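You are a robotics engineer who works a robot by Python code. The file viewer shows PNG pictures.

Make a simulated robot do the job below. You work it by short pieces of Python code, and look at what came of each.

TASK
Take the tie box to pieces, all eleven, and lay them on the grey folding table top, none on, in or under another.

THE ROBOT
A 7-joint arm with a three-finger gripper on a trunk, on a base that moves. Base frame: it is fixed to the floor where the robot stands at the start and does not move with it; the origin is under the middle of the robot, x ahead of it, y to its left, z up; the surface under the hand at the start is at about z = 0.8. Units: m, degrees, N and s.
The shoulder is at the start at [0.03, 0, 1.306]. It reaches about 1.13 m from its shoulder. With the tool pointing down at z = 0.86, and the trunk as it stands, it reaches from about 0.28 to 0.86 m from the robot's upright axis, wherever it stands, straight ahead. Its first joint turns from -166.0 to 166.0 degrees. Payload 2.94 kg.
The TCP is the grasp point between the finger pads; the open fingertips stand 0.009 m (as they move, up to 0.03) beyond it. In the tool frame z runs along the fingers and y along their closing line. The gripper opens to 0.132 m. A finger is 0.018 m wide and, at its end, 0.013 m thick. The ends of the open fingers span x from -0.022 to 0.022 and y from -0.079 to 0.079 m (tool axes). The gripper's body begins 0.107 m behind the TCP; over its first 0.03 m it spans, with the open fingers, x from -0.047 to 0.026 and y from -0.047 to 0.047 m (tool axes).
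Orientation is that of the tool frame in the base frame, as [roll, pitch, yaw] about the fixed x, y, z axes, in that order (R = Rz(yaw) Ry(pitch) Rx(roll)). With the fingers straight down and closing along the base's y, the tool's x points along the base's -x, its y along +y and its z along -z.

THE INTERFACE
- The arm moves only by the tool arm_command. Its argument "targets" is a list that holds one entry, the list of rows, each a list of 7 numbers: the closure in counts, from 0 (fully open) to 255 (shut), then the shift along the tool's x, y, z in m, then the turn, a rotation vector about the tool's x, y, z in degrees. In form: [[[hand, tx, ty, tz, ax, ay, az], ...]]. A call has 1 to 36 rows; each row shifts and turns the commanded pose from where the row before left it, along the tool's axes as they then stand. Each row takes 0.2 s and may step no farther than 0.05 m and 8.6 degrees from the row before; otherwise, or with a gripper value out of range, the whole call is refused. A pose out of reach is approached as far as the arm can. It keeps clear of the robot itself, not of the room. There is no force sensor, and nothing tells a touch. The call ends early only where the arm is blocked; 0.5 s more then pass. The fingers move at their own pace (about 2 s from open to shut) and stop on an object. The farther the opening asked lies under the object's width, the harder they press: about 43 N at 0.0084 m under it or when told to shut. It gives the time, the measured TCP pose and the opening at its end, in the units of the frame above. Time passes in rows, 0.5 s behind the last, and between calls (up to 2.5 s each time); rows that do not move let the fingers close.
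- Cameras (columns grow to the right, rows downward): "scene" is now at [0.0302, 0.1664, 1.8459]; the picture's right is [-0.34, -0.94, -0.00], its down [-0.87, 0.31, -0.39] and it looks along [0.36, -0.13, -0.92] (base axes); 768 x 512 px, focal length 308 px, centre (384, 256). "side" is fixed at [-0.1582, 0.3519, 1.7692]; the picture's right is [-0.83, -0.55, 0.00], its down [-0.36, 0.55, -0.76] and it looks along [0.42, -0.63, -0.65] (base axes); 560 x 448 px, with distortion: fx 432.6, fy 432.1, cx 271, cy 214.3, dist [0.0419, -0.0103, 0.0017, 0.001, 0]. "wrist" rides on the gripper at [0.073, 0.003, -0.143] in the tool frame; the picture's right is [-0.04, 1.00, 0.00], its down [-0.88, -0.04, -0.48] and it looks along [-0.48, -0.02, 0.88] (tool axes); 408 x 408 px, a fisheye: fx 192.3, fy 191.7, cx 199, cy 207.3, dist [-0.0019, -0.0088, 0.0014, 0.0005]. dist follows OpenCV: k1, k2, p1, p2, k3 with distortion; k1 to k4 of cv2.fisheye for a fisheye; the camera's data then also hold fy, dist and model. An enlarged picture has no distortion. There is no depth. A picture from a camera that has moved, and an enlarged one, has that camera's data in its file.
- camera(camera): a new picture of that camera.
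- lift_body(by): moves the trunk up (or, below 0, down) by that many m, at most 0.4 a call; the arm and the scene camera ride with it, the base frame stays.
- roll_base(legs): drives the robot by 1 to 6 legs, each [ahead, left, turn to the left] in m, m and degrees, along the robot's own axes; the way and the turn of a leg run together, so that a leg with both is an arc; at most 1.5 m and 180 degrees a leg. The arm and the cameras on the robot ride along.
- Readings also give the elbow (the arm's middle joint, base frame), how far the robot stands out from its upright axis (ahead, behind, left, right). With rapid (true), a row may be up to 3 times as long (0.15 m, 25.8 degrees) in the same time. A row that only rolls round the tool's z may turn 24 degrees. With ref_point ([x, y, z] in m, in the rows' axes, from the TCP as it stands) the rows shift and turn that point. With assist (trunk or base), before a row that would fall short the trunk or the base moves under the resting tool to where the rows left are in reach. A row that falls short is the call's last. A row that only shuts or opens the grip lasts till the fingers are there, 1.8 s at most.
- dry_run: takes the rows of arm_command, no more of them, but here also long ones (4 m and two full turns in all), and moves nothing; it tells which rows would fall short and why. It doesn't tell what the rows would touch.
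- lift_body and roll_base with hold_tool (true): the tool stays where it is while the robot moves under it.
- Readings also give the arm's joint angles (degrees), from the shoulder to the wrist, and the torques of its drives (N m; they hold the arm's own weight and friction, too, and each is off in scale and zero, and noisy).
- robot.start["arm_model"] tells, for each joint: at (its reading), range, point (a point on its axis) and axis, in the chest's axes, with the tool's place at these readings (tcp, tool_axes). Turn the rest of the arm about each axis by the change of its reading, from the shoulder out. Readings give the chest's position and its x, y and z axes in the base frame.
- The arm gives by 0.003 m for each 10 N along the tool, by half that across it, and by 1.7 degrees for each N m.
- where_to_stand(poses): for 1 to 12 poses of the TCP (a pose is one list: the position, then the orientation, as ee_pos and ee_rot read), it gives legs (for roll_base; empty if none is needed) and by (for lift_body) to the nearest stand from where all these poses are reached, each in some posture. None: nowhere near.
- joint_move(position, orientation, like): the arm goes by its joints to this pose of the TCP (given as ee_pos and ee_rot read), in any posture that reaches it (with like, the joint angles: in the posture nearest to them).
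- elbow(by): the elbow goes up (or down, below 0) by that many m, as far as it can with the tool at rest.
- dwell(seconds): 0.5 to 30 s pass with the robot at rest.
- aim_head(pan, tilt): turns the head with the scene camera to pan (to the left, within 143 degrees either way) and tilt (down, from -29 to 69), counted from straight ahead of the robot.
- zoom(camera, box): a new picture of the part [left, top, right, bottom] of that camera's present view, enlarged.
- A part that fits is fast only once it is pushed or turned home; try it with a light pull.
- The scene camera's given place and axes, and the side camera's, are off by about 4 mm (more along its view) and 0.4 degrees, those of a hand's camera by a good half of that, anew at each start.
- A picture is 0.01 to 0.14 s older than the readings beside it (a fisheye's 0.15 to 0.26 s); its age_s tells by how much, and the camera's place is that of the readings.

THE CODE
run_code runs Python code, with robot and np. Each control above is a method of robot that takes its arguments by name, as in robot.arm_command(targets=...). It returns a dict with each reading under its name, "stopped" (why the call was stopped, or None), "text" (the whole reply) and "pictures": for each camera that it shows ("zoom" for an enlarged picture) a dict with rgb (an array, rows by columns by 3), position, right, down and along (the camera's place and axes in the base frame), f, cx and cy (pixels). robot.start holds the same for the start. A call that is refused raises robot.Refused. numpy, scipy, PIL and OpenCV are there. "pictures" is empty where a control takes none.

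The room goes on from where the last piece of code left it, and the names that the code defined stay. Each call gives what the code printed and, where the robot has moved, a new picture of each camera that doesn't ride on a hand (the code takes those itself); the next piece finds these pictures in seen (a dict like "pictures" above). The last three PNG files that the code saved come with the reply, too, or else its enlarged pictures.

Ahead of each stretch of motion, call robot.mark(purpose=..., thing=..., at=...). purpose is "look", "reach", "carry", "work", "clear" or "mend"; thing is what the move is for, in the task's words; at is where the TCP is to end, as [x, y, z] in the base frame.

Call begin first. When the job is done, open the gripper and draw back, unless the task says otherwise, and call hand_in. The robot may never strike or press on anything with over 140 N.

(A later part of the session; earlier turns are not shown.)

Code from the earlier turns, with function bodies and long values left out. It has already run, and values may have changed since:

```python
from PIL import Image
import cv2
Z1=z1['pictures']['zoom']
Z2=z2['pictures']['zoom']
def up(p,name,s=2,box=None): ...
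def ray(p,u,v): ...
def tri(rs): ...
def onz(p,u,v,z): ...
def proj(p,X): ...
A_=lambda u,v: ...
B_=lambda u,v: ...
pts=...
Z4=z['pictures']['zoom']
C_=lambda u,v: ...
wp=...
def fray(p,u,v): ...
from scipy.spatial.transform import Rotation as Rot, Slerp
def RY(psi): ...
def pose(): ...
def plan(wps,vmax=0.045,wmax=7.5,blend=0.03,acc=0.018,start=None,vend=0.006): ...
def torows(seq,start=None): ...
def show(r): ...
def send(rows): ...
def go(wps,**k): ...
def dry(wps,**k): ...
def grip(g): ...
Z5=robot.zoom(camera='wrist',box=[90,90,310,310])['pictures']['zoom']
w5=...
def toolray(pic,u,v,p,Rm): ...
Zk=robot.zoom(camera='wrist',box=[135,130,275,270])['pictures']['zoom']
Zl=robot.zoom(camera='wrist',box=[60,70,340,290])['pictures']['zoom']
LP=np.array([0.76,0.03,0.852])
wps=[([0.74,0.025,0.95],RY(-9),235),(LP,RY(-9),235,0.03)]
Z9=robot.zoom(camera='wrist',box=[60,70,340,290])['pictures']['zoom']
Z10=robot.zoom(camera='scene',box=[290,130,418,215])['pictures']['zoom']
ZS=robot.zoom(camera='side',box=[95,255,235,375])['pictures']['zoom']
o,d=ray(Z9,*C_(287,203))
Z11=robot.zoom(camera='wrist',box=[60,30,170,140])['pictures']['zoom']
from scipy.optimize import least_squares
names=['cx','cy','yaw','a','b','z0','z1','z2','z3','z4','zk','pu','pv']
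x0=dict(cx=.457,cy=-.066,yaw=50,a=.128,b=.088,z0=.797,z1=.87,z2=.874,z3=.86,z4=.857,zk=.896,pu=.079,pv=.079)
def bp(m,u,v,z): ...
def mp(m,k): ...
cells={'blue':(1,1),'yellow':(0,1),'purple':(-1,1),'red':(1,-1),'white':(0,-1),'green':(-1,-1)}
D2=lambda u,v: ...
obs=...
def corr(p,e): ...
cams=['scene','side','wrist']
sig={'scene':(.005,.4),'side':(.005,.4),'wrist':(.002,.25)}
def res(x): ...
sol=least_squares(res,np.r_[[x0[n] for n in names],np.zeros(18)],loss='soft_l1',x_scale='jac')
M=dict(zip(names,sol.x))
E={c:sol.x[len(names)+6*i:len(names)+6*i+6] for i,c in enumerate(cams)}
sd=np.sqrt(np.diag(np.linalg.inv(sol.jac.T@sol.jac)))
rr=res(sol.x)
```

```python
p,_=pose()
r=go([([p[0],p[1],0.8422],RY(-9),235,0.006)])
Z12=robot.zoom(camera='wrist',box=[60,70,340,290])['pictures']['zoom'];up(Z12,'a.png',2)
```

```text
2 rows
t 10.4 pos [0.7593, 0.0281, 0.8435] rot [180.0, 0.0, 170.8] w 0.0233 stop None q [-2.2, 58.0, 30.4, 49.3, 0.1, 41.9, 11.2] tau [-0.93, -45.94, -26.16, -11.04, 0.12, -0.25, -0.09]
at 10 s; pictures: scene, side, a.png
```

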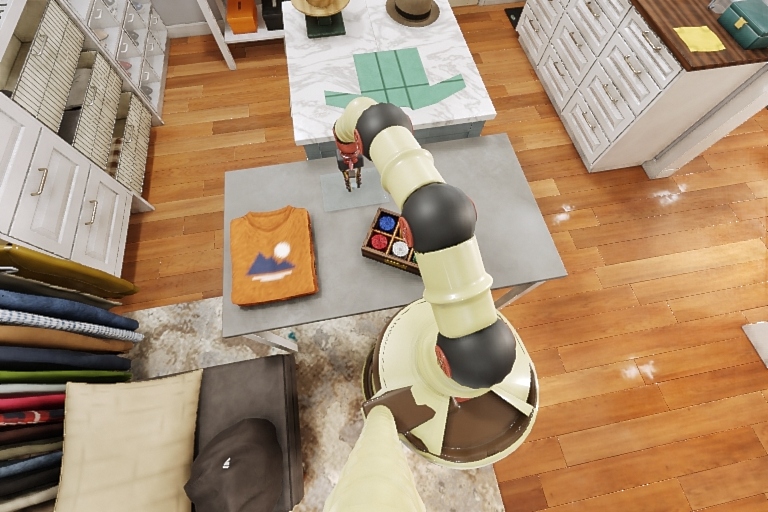

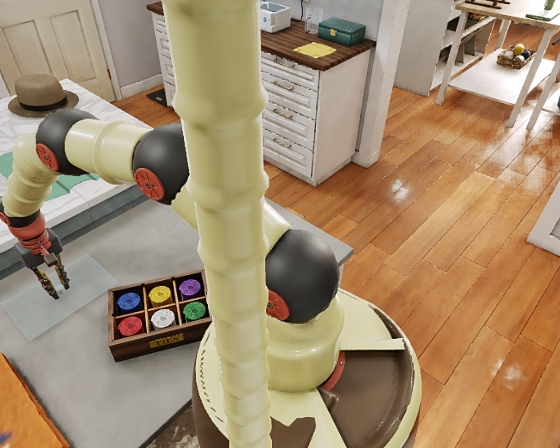

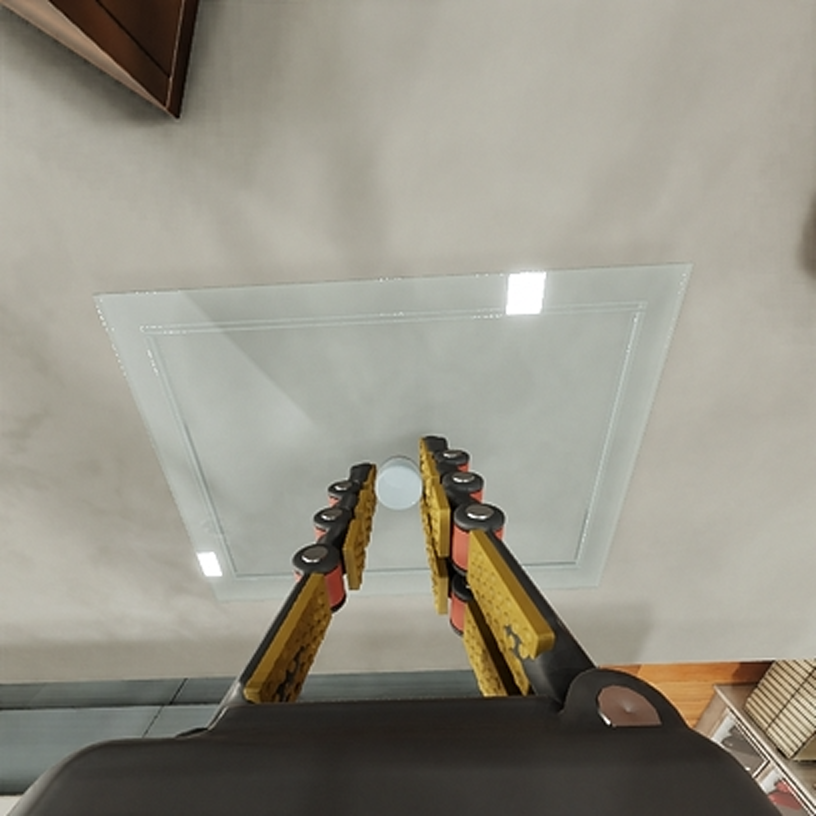

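```python
def rect(p,z,cam,ur=(-.135,.135),vr=(-.095,.095),s=5000,grid=0.01,m=None):
    m=m or M
    q=corr(p,E[cam]) if cam else p
    us=np.arange(ur[1],ur[0],-1/s);vs=np.arange(vr[1],vr[0],-1/s)
    UU,VV=np.meshgrid(us,vs);O=bp(m,0,0,z);U=bp(m,1,0,z)-O;V=bp(m,0,1,z)-O
    X=O+UU[...,None]*U+VV[...,None]*V-q['position'];zz=X@q['along']
    mx=q['cx']+q['f']*(X@q['right'])/zz;my=q['cy']+q['f']*(X@q['down'])/zz
    im=cv2.remap(p['rgb'],mx.astype('f4'),my.astype('f4'),cv2.INTER_CUBIC)
    if grid:
        for u in np.arange(np.ceil(ur[0]/grid),ur[1]/grid)*grid:
            x=int(round((ur[1]-u)*s));cv2.line(im,(x,0),(x,12),(255,255,0),1);cv2.putText(im,str(int(round(u*1000))),(x-14,26),0,0.4,(255,255,0),1)
        for v in np.arange(np.ceil(vr[0]/grid),vr[1]/grid)*grid:
            y=int(round((vr[1]-v)*s));cv2.line(im,(0,y),(12,y),(255,255,0),1);cv2.putText(im,str(int(round(v*1000))),(14,y+4),0,0.4,(255,255,0),1)
    return im
Image.fromarray(rect(Z5,M['z3'],'wrist')).save('a.png')
Image.fromarray(rect(ZS,M['z3'],'side')).save('b.png')
Image.fromarray(rect(Zk,M['z3'],'wrist',ur=(-.07,.07),vr=(-.07,.07),s=8000)).save('c.png')
```

```text
at 10 s; pictures: a.png, b.png, c.png
```

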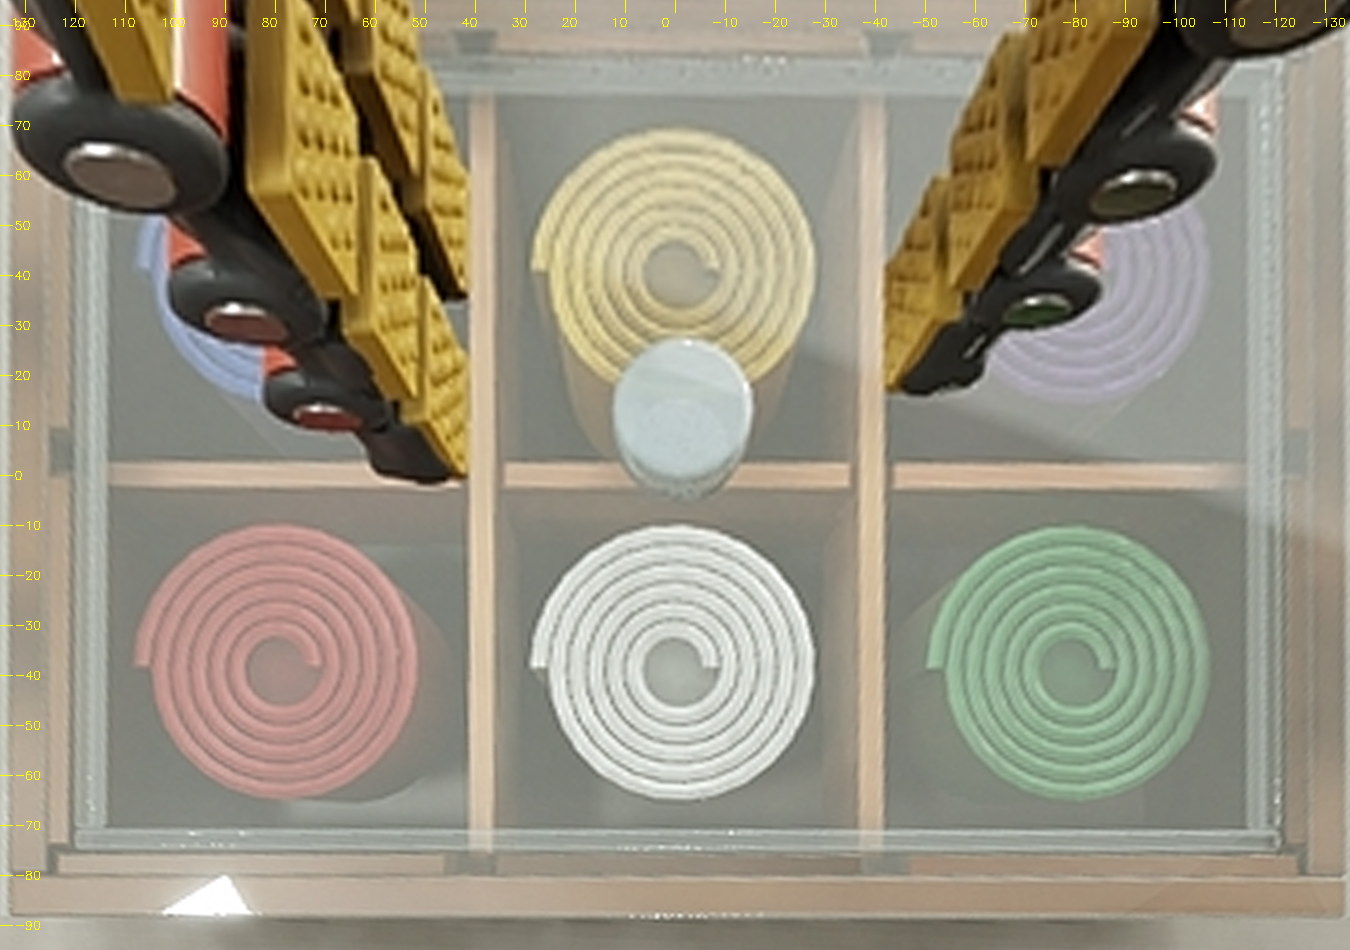

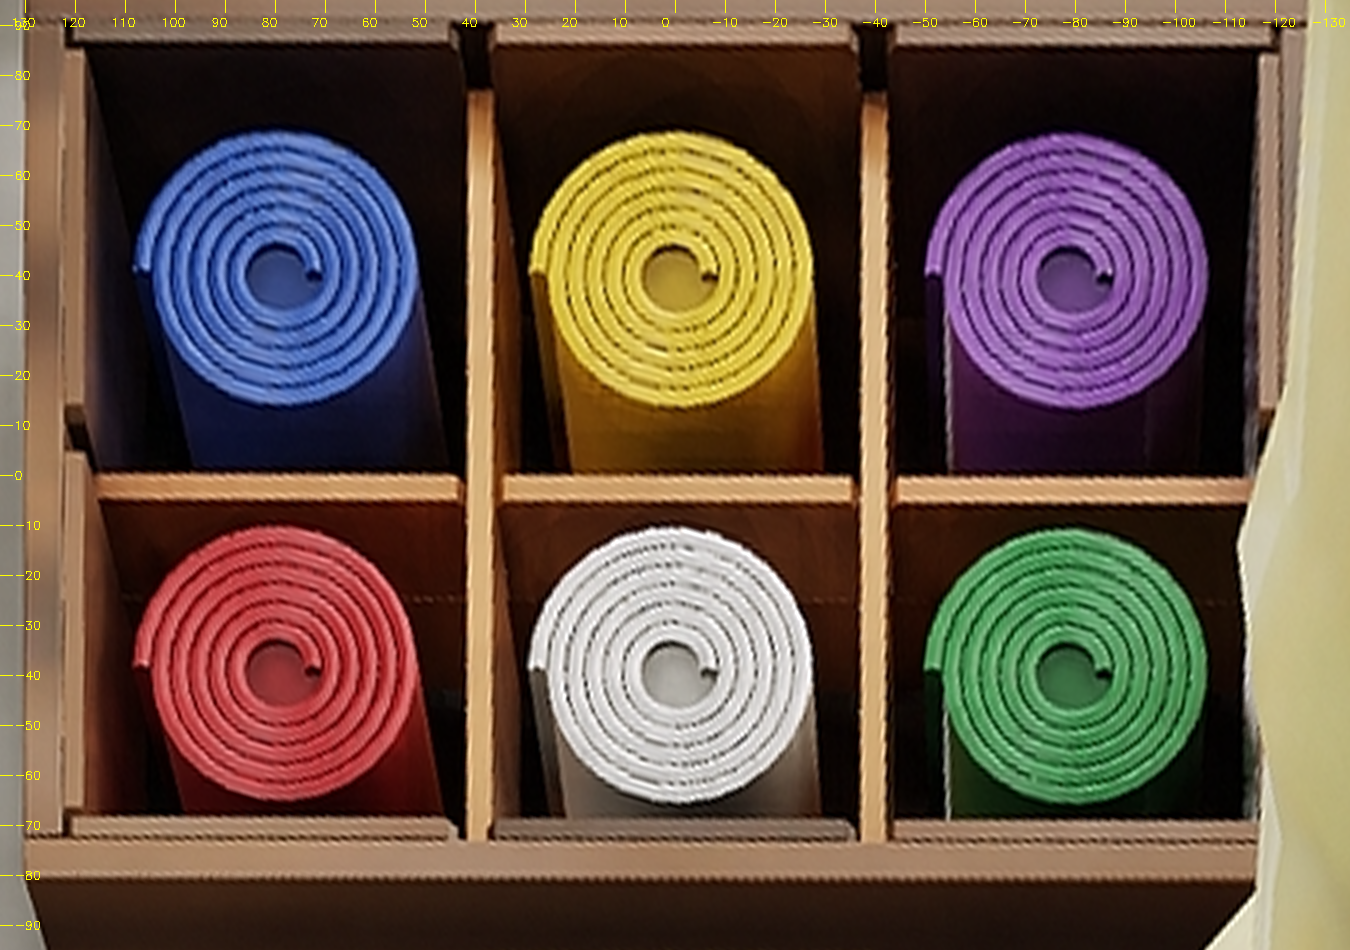

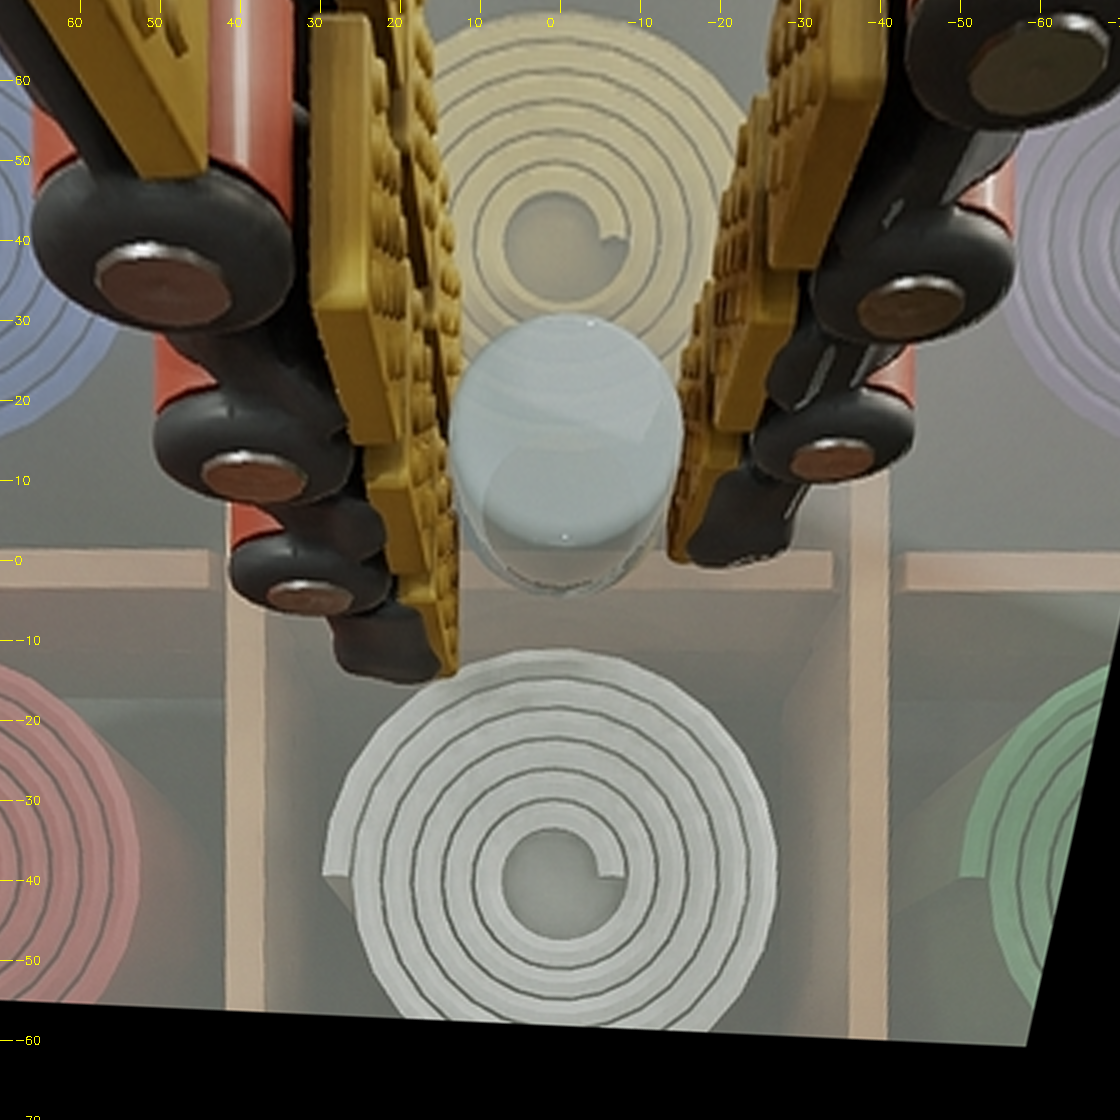

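```python
PSI=M['yaw']-90
p,_=pose()
robot.mark(purpose='clear',thing='tie box lid',at=[p[0],p[1],0.92])
grip(185)
T=bp(M,0.0395,-0.008,0.912)
robot.mark(purpose='reach',thing='tie box short divider',at=T.tolist())
go([([p[0],p[1],0.935],RY(-12),185),(T+[0.01,0,0.03],RY(PSI),253),(T,RY(PSI),253,0.02)],blend=0.035)
Wa=robot.zoom(camera='wrist',box=[110,100,300,290])['pictures']['zoom'];up(Wa,'a.png',3)
Sa=robot.zoom(camera='side',box=[100,270,193,344])['pictures']['zoom'];up(Sa,'b.png',2.5)
Image.fromarray(rect(Wa,M['z3'],'wrist',ur=(-.04,.12),vr=(-.08,.07),s=8000)).save('c.png')
```

```text
t 11.4 pos [0.7597, 0.0293, 0.8418] rot [180.0, 0.0, 170.8] w 0.0362 stop None q [-2.2, 58.1, 30.3, 49.2, 0.0, 42.0, 11.3] tau [-0.29, -47.48, -26.36, -10.9, 0.18, -0.04, -0.18]
12 rows
t 14.3 pos [0.4774, -0.0289, 0.9135] rot [-180.0, 0.0, 140.3] w 0.0 stop None q [3.8, 16.3, 52.4, 95.0, 0.2, 16.2, 35.7] tau [-0.02, -28.79, -21.19, -5.78, 0.14, -0.08, -0.06]
at 14 s; pictures: scene, side, a.png, b.png, c.png
```

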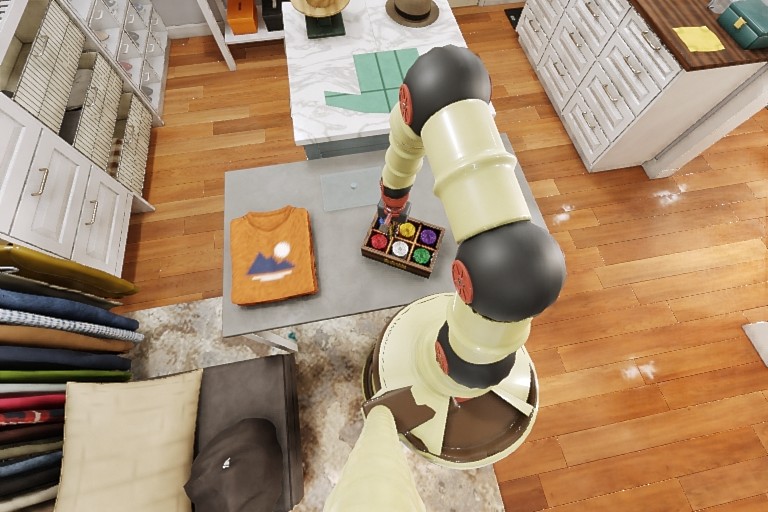

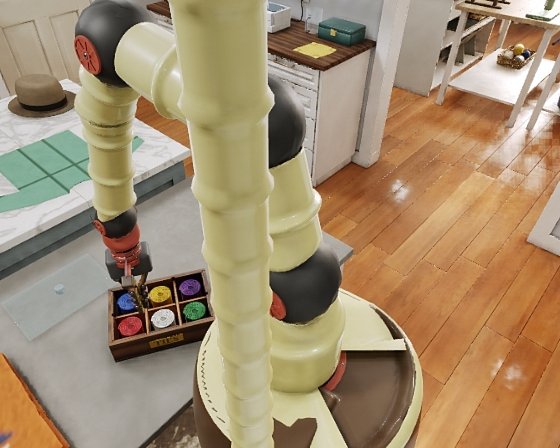

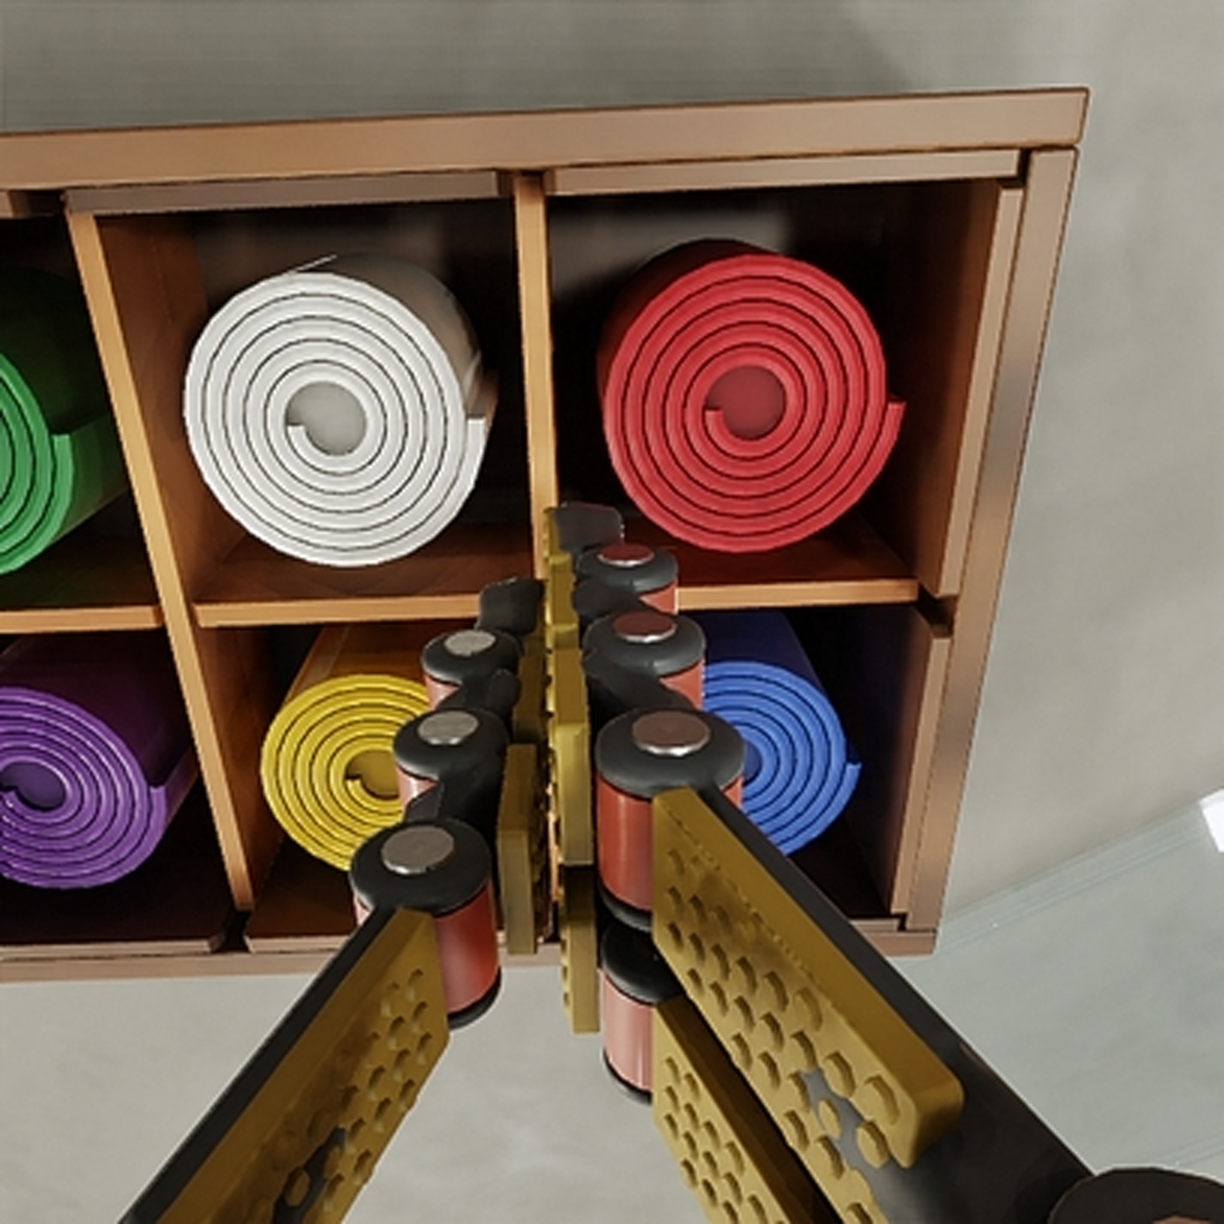

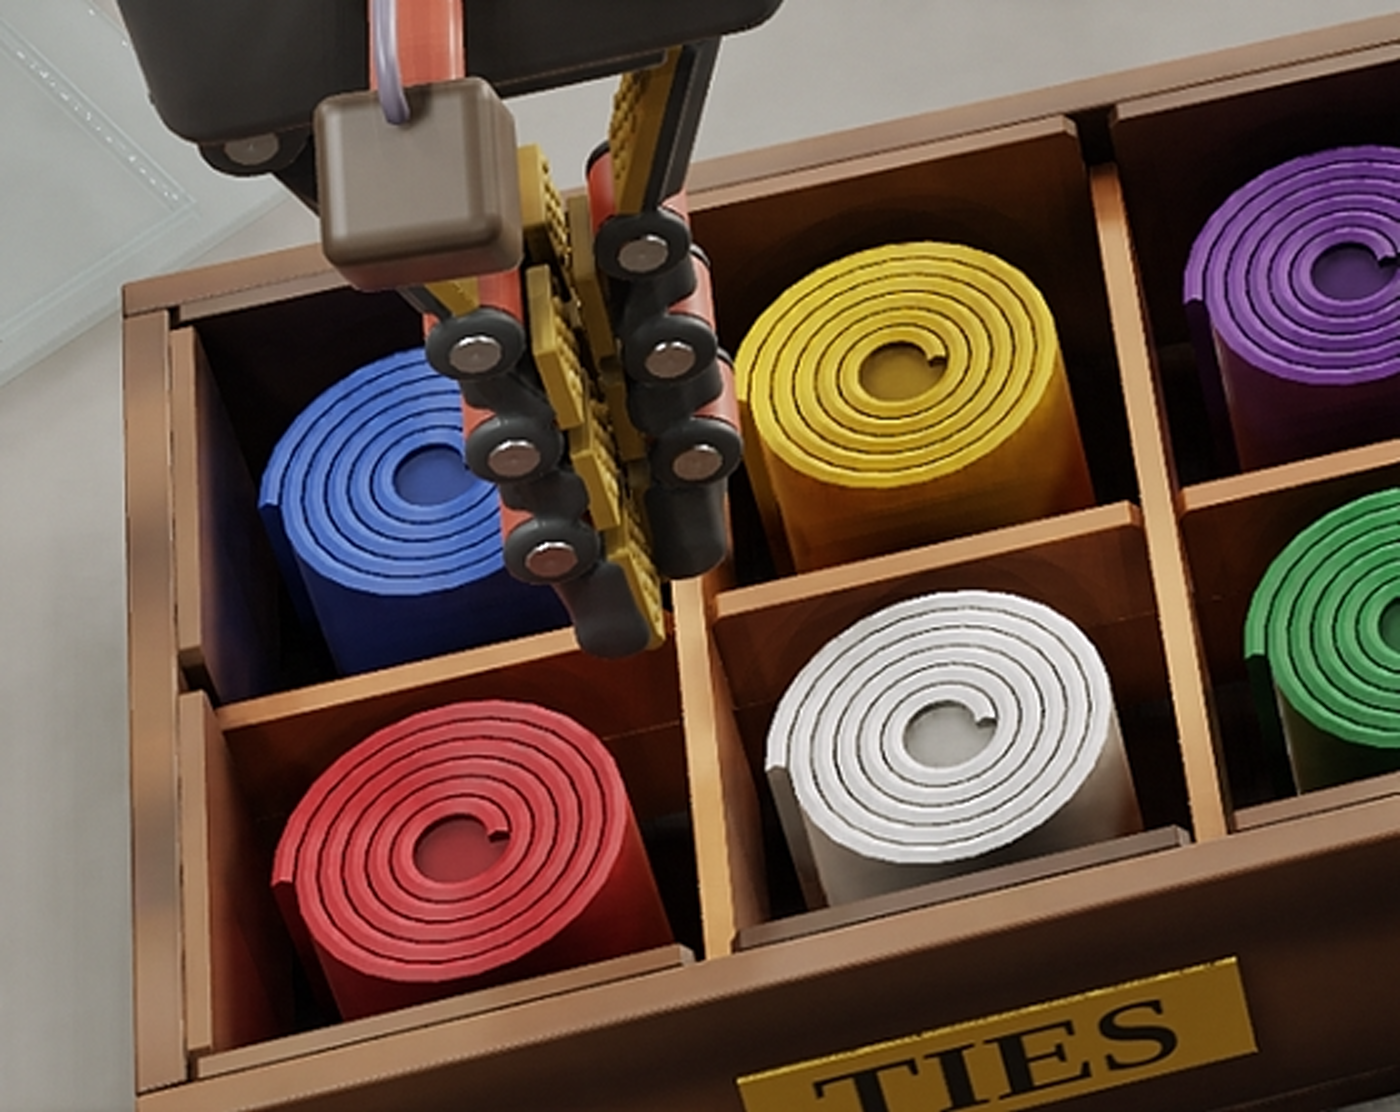

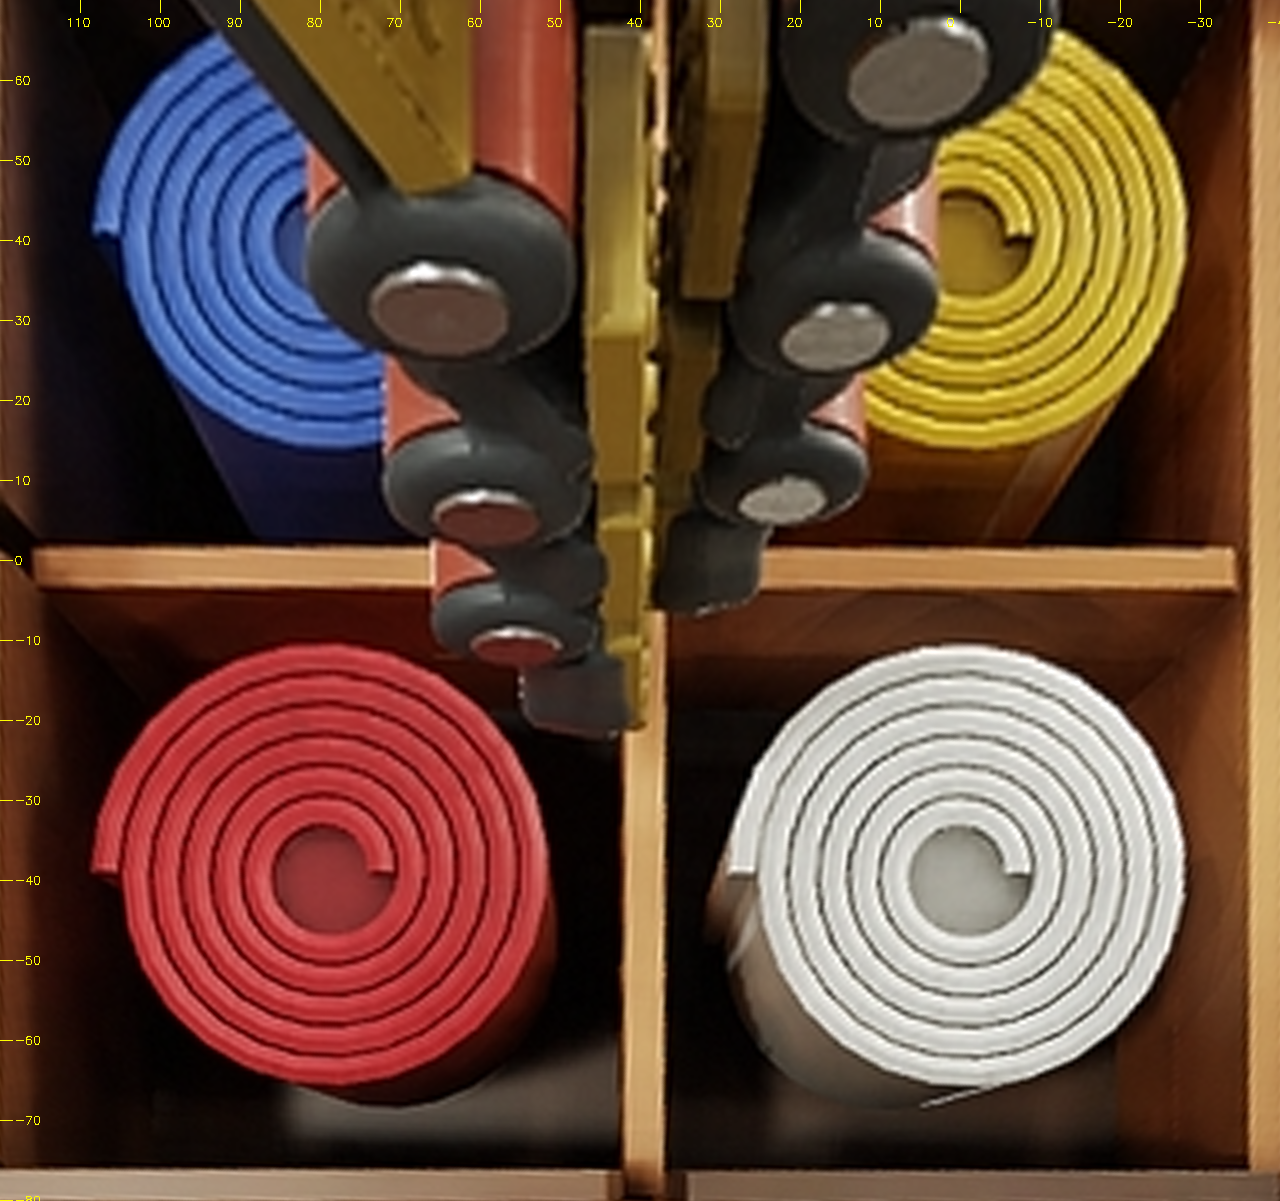

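```python
Wb=robot.zoom(camera='wrist',box=[140,130,215,205])['pictures']['zoom'];up(Wb,'a.png',3)
Wc=robot.zoom(camera='wrist',box=[165,165,225,225])['pictures']['zoom'];up(Wc,'b.png',3)
Ca=robot.zoom(camera='scene',box=[340,190,468,275])['pictures']['zoom'];up(Ca,'c.png',4,[140,90,470,370])
```

```text
at 14 s; pictures: a.png, b.png, c.png
```

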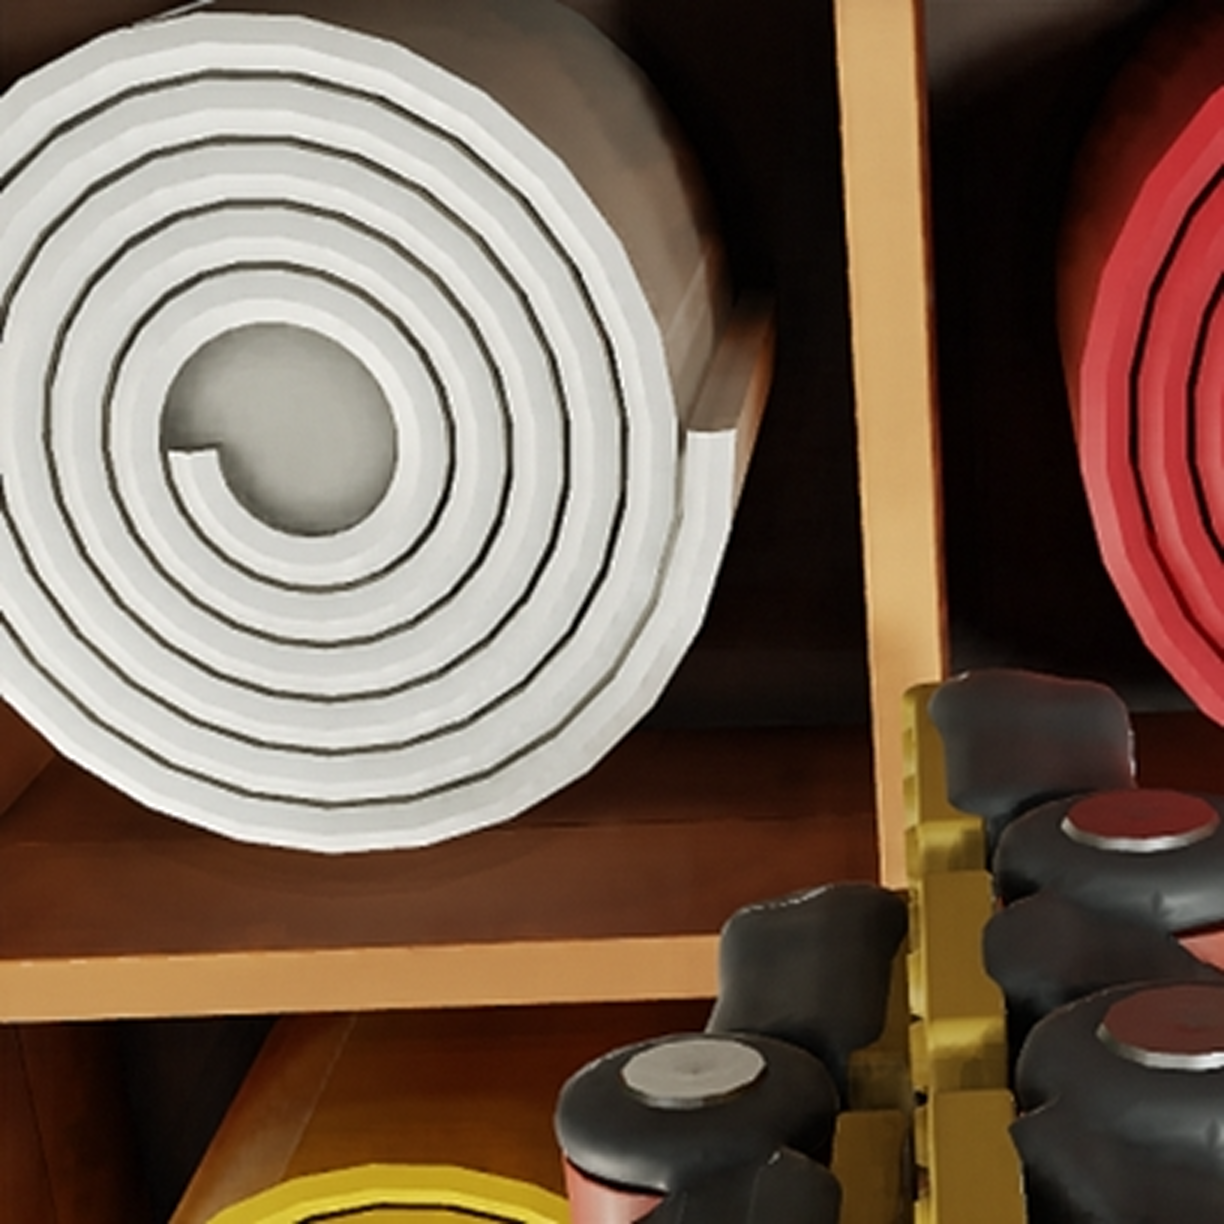

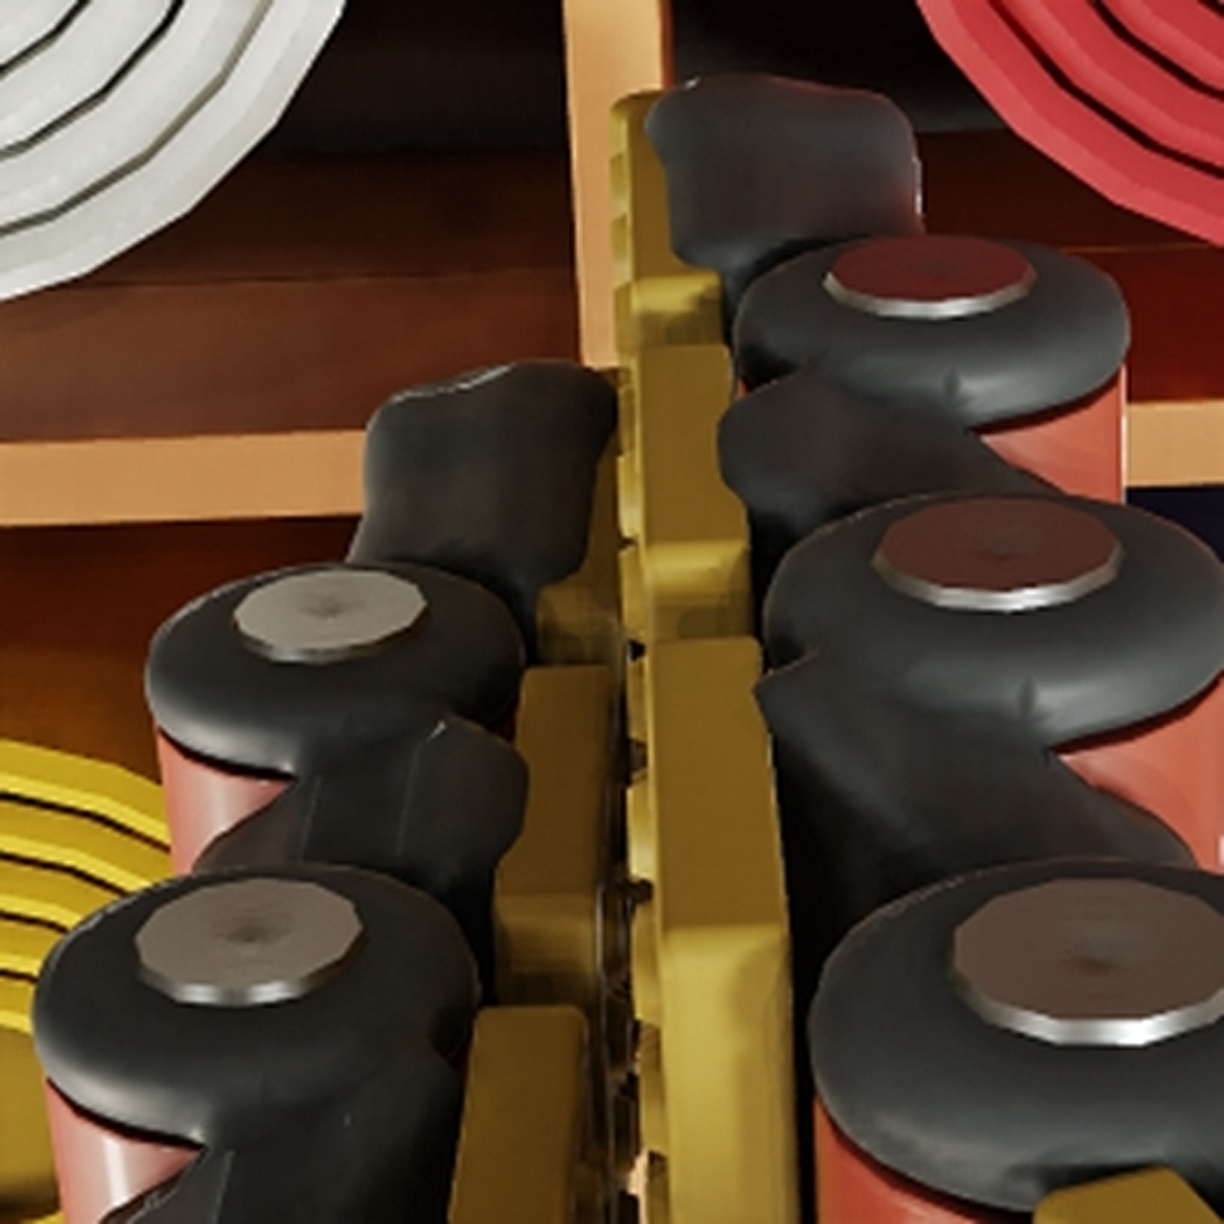

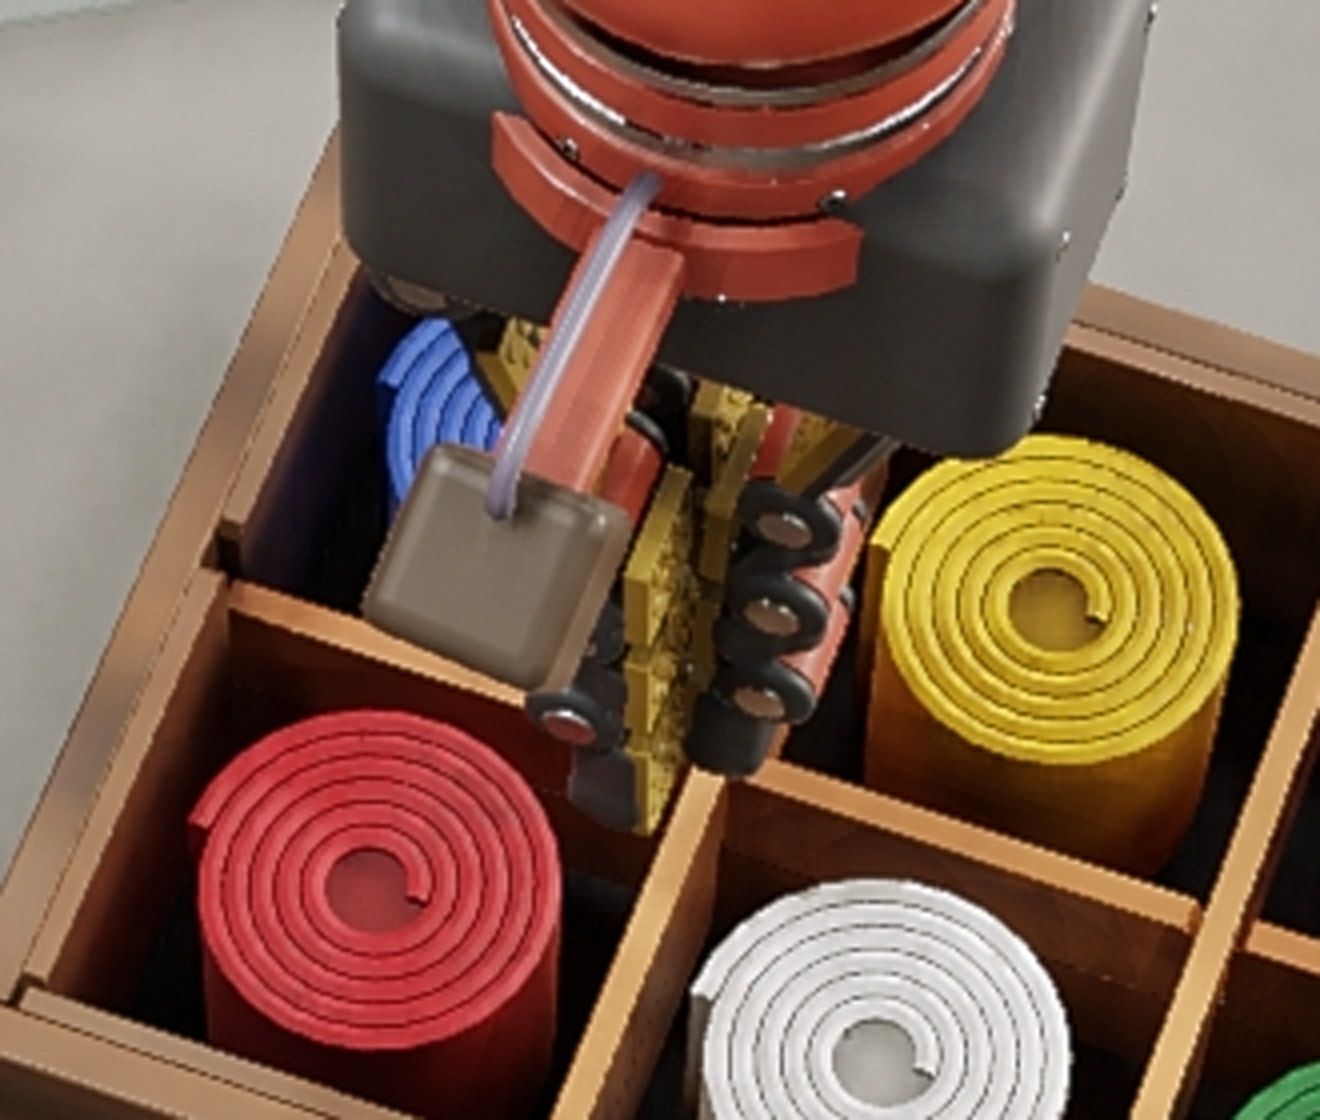

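```python
def tob(X,m=None):
    m=m or M;O=bp(m,0,0,0);U=bp(m,1,0,0)-O;V=bp(m,0,1,0)-O;d=np.array(X)-O;return np.array([d@U,d@V,d[2]])
def S_(s,u,v,ox=0,oy=0):return (ox+(u+.5)/s-.5,oy+(v+.5)/s-.5)
def T3(*a):
    x,e=tri([ray(corr(p,E[c]),*uv) for c,p,uv in a]);return tob(x),np.round(e,4)
print('white end',T3(('wrist',Wb,C_(712,431)),('side',Sa,S_(2.5,779,767))))
print('white in end',T3(('wrist',Wb,C_(193,451)),('side',Sa,S_(2.5,986,719))))
print('red end',T3(('wrist',Wa,C_(896,402)),('side',Sa,S_(2.5,283,882))))
print('red in end',T3(('wrist',Wa,C_(713,409)),('side',Sa,S_(2.5,499,832))))
print('yellow in end',T3(('wrist',Wa,C_(352,778)),('side',Sa,S_(2.5,936,358))))
print('notch',T3(('wrist',Wa,C_(197,615)),('side',Sa,S_(2.5,1134,513))))
print('notch2',T3(('wrist',Wa,C_(162,617)),('side',Sa,S_(2.5,1181,502))))
print('long div end',T3(('wrist',Wa,C_(917,590)),('side',Sa,S_(2.5,218,718))))
print('tip pad',T3(('wrist',Wc,C_(612,97)),('side',Sa,S_(2.5,665,643))))
print('tip pad',T3(('wrist',Wc,C_(612,97)),('side',Sa,S_(2.5,665,643)),('scene',Ca,S_(4,652,830,140,90))))
print('wall top NL',T3(('wrist',Wa,C_(1089,87)),('side',Sa,S_(2.5,137,1108))))
print('TCP',tob(pose()[0]))
up(Sa,'a.png',7,[170,170,330,290])
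```

```text
white end (array([ 0.0274, -0.0386,  0.8622]), array([0.0001, 0.0001]))
white in end (array([-0.0068, -0.039 ,  0.8627]), array([0.0002, 0.0002]))
red end (array([ 0.1065, -0.0392,  0.8636]), array([0.0001, 0.0001]))
red in end (array([ 0.0723, -0.0391,  0.8632]), array([0.0001, 0.0001]))
yellow in end (array([-0.0068,  0.039 ,  0.8643]), array([0.0003, 0.0003]))
notch (array([-0.0357,  0.0004,  0.8583]), array([0.0004, 0.0004]))
notch2 (array([-0.0437,  0.0009,  0.8576]), array([0.0003, 0.0003]))
long div end (array([0.1168, 0.0006, 0.8594]), array([0.0002, 0.0002]))
tip pad (array([ 0.0402, -0.0286,  0.888 ]), array([0., 0.]))
tip pad (array([ 0.0401, -0.0285,  0.8878]), array([0.0001, 0.0001, 0.0002]))
wall top NL (array([ 0.1258, -0.0876,  0.8792]), array([0.0005, 0.0005]))
TCP [ 0.0386 -0.0075  0.9135]
at 14 s; pictures: a.png
```

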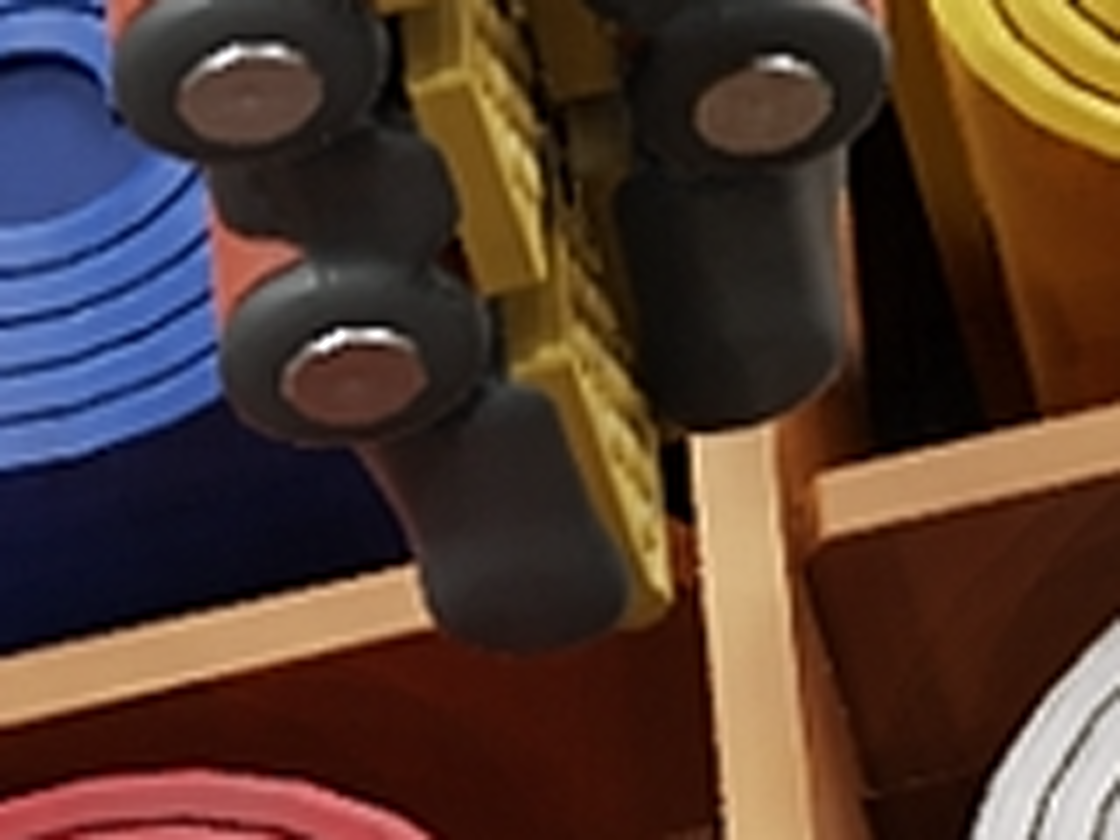

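```python
T=bp(M,0.0388,-0.006,0.8865)
robot.mark(purpose='reach',thing='tie box short divider',at=bp(M,0.0388,-0.031,0.886).tolist())
go([(T,RY(PSI),253,0.012)])
print(tob(pose()[0]))
def look(wbox=[140,130,260,250],sbox=[110,285,180,341]):
    global Wn,Sn
    Wn=robot.zoom(camera='wrist',box=wbox)['pictures']['zoom'];up(Wn,'a.png',3)
    Sn=robot.zoom(camera='side',box=sbox)['pictures']['zoom'];up(Sn,'b.png',2.5)
look()
```

```text
3 rows
t 15.2 pos [0.4799, -0.0297, 0.8856] rot [-179.9, -0.1, 140.3] w 0.0 stop None q [4.0, 20.0, 53.3, 92.3, 0.2, 14.3, 35.5] tau [-0.37, -30.68, -20.19, -4.99, 0.25, -0.2, -0.12]
[ 0.0396 -0.0051  0.8856]
at 15 s; pictures: scene, side, a.png, b.png
```

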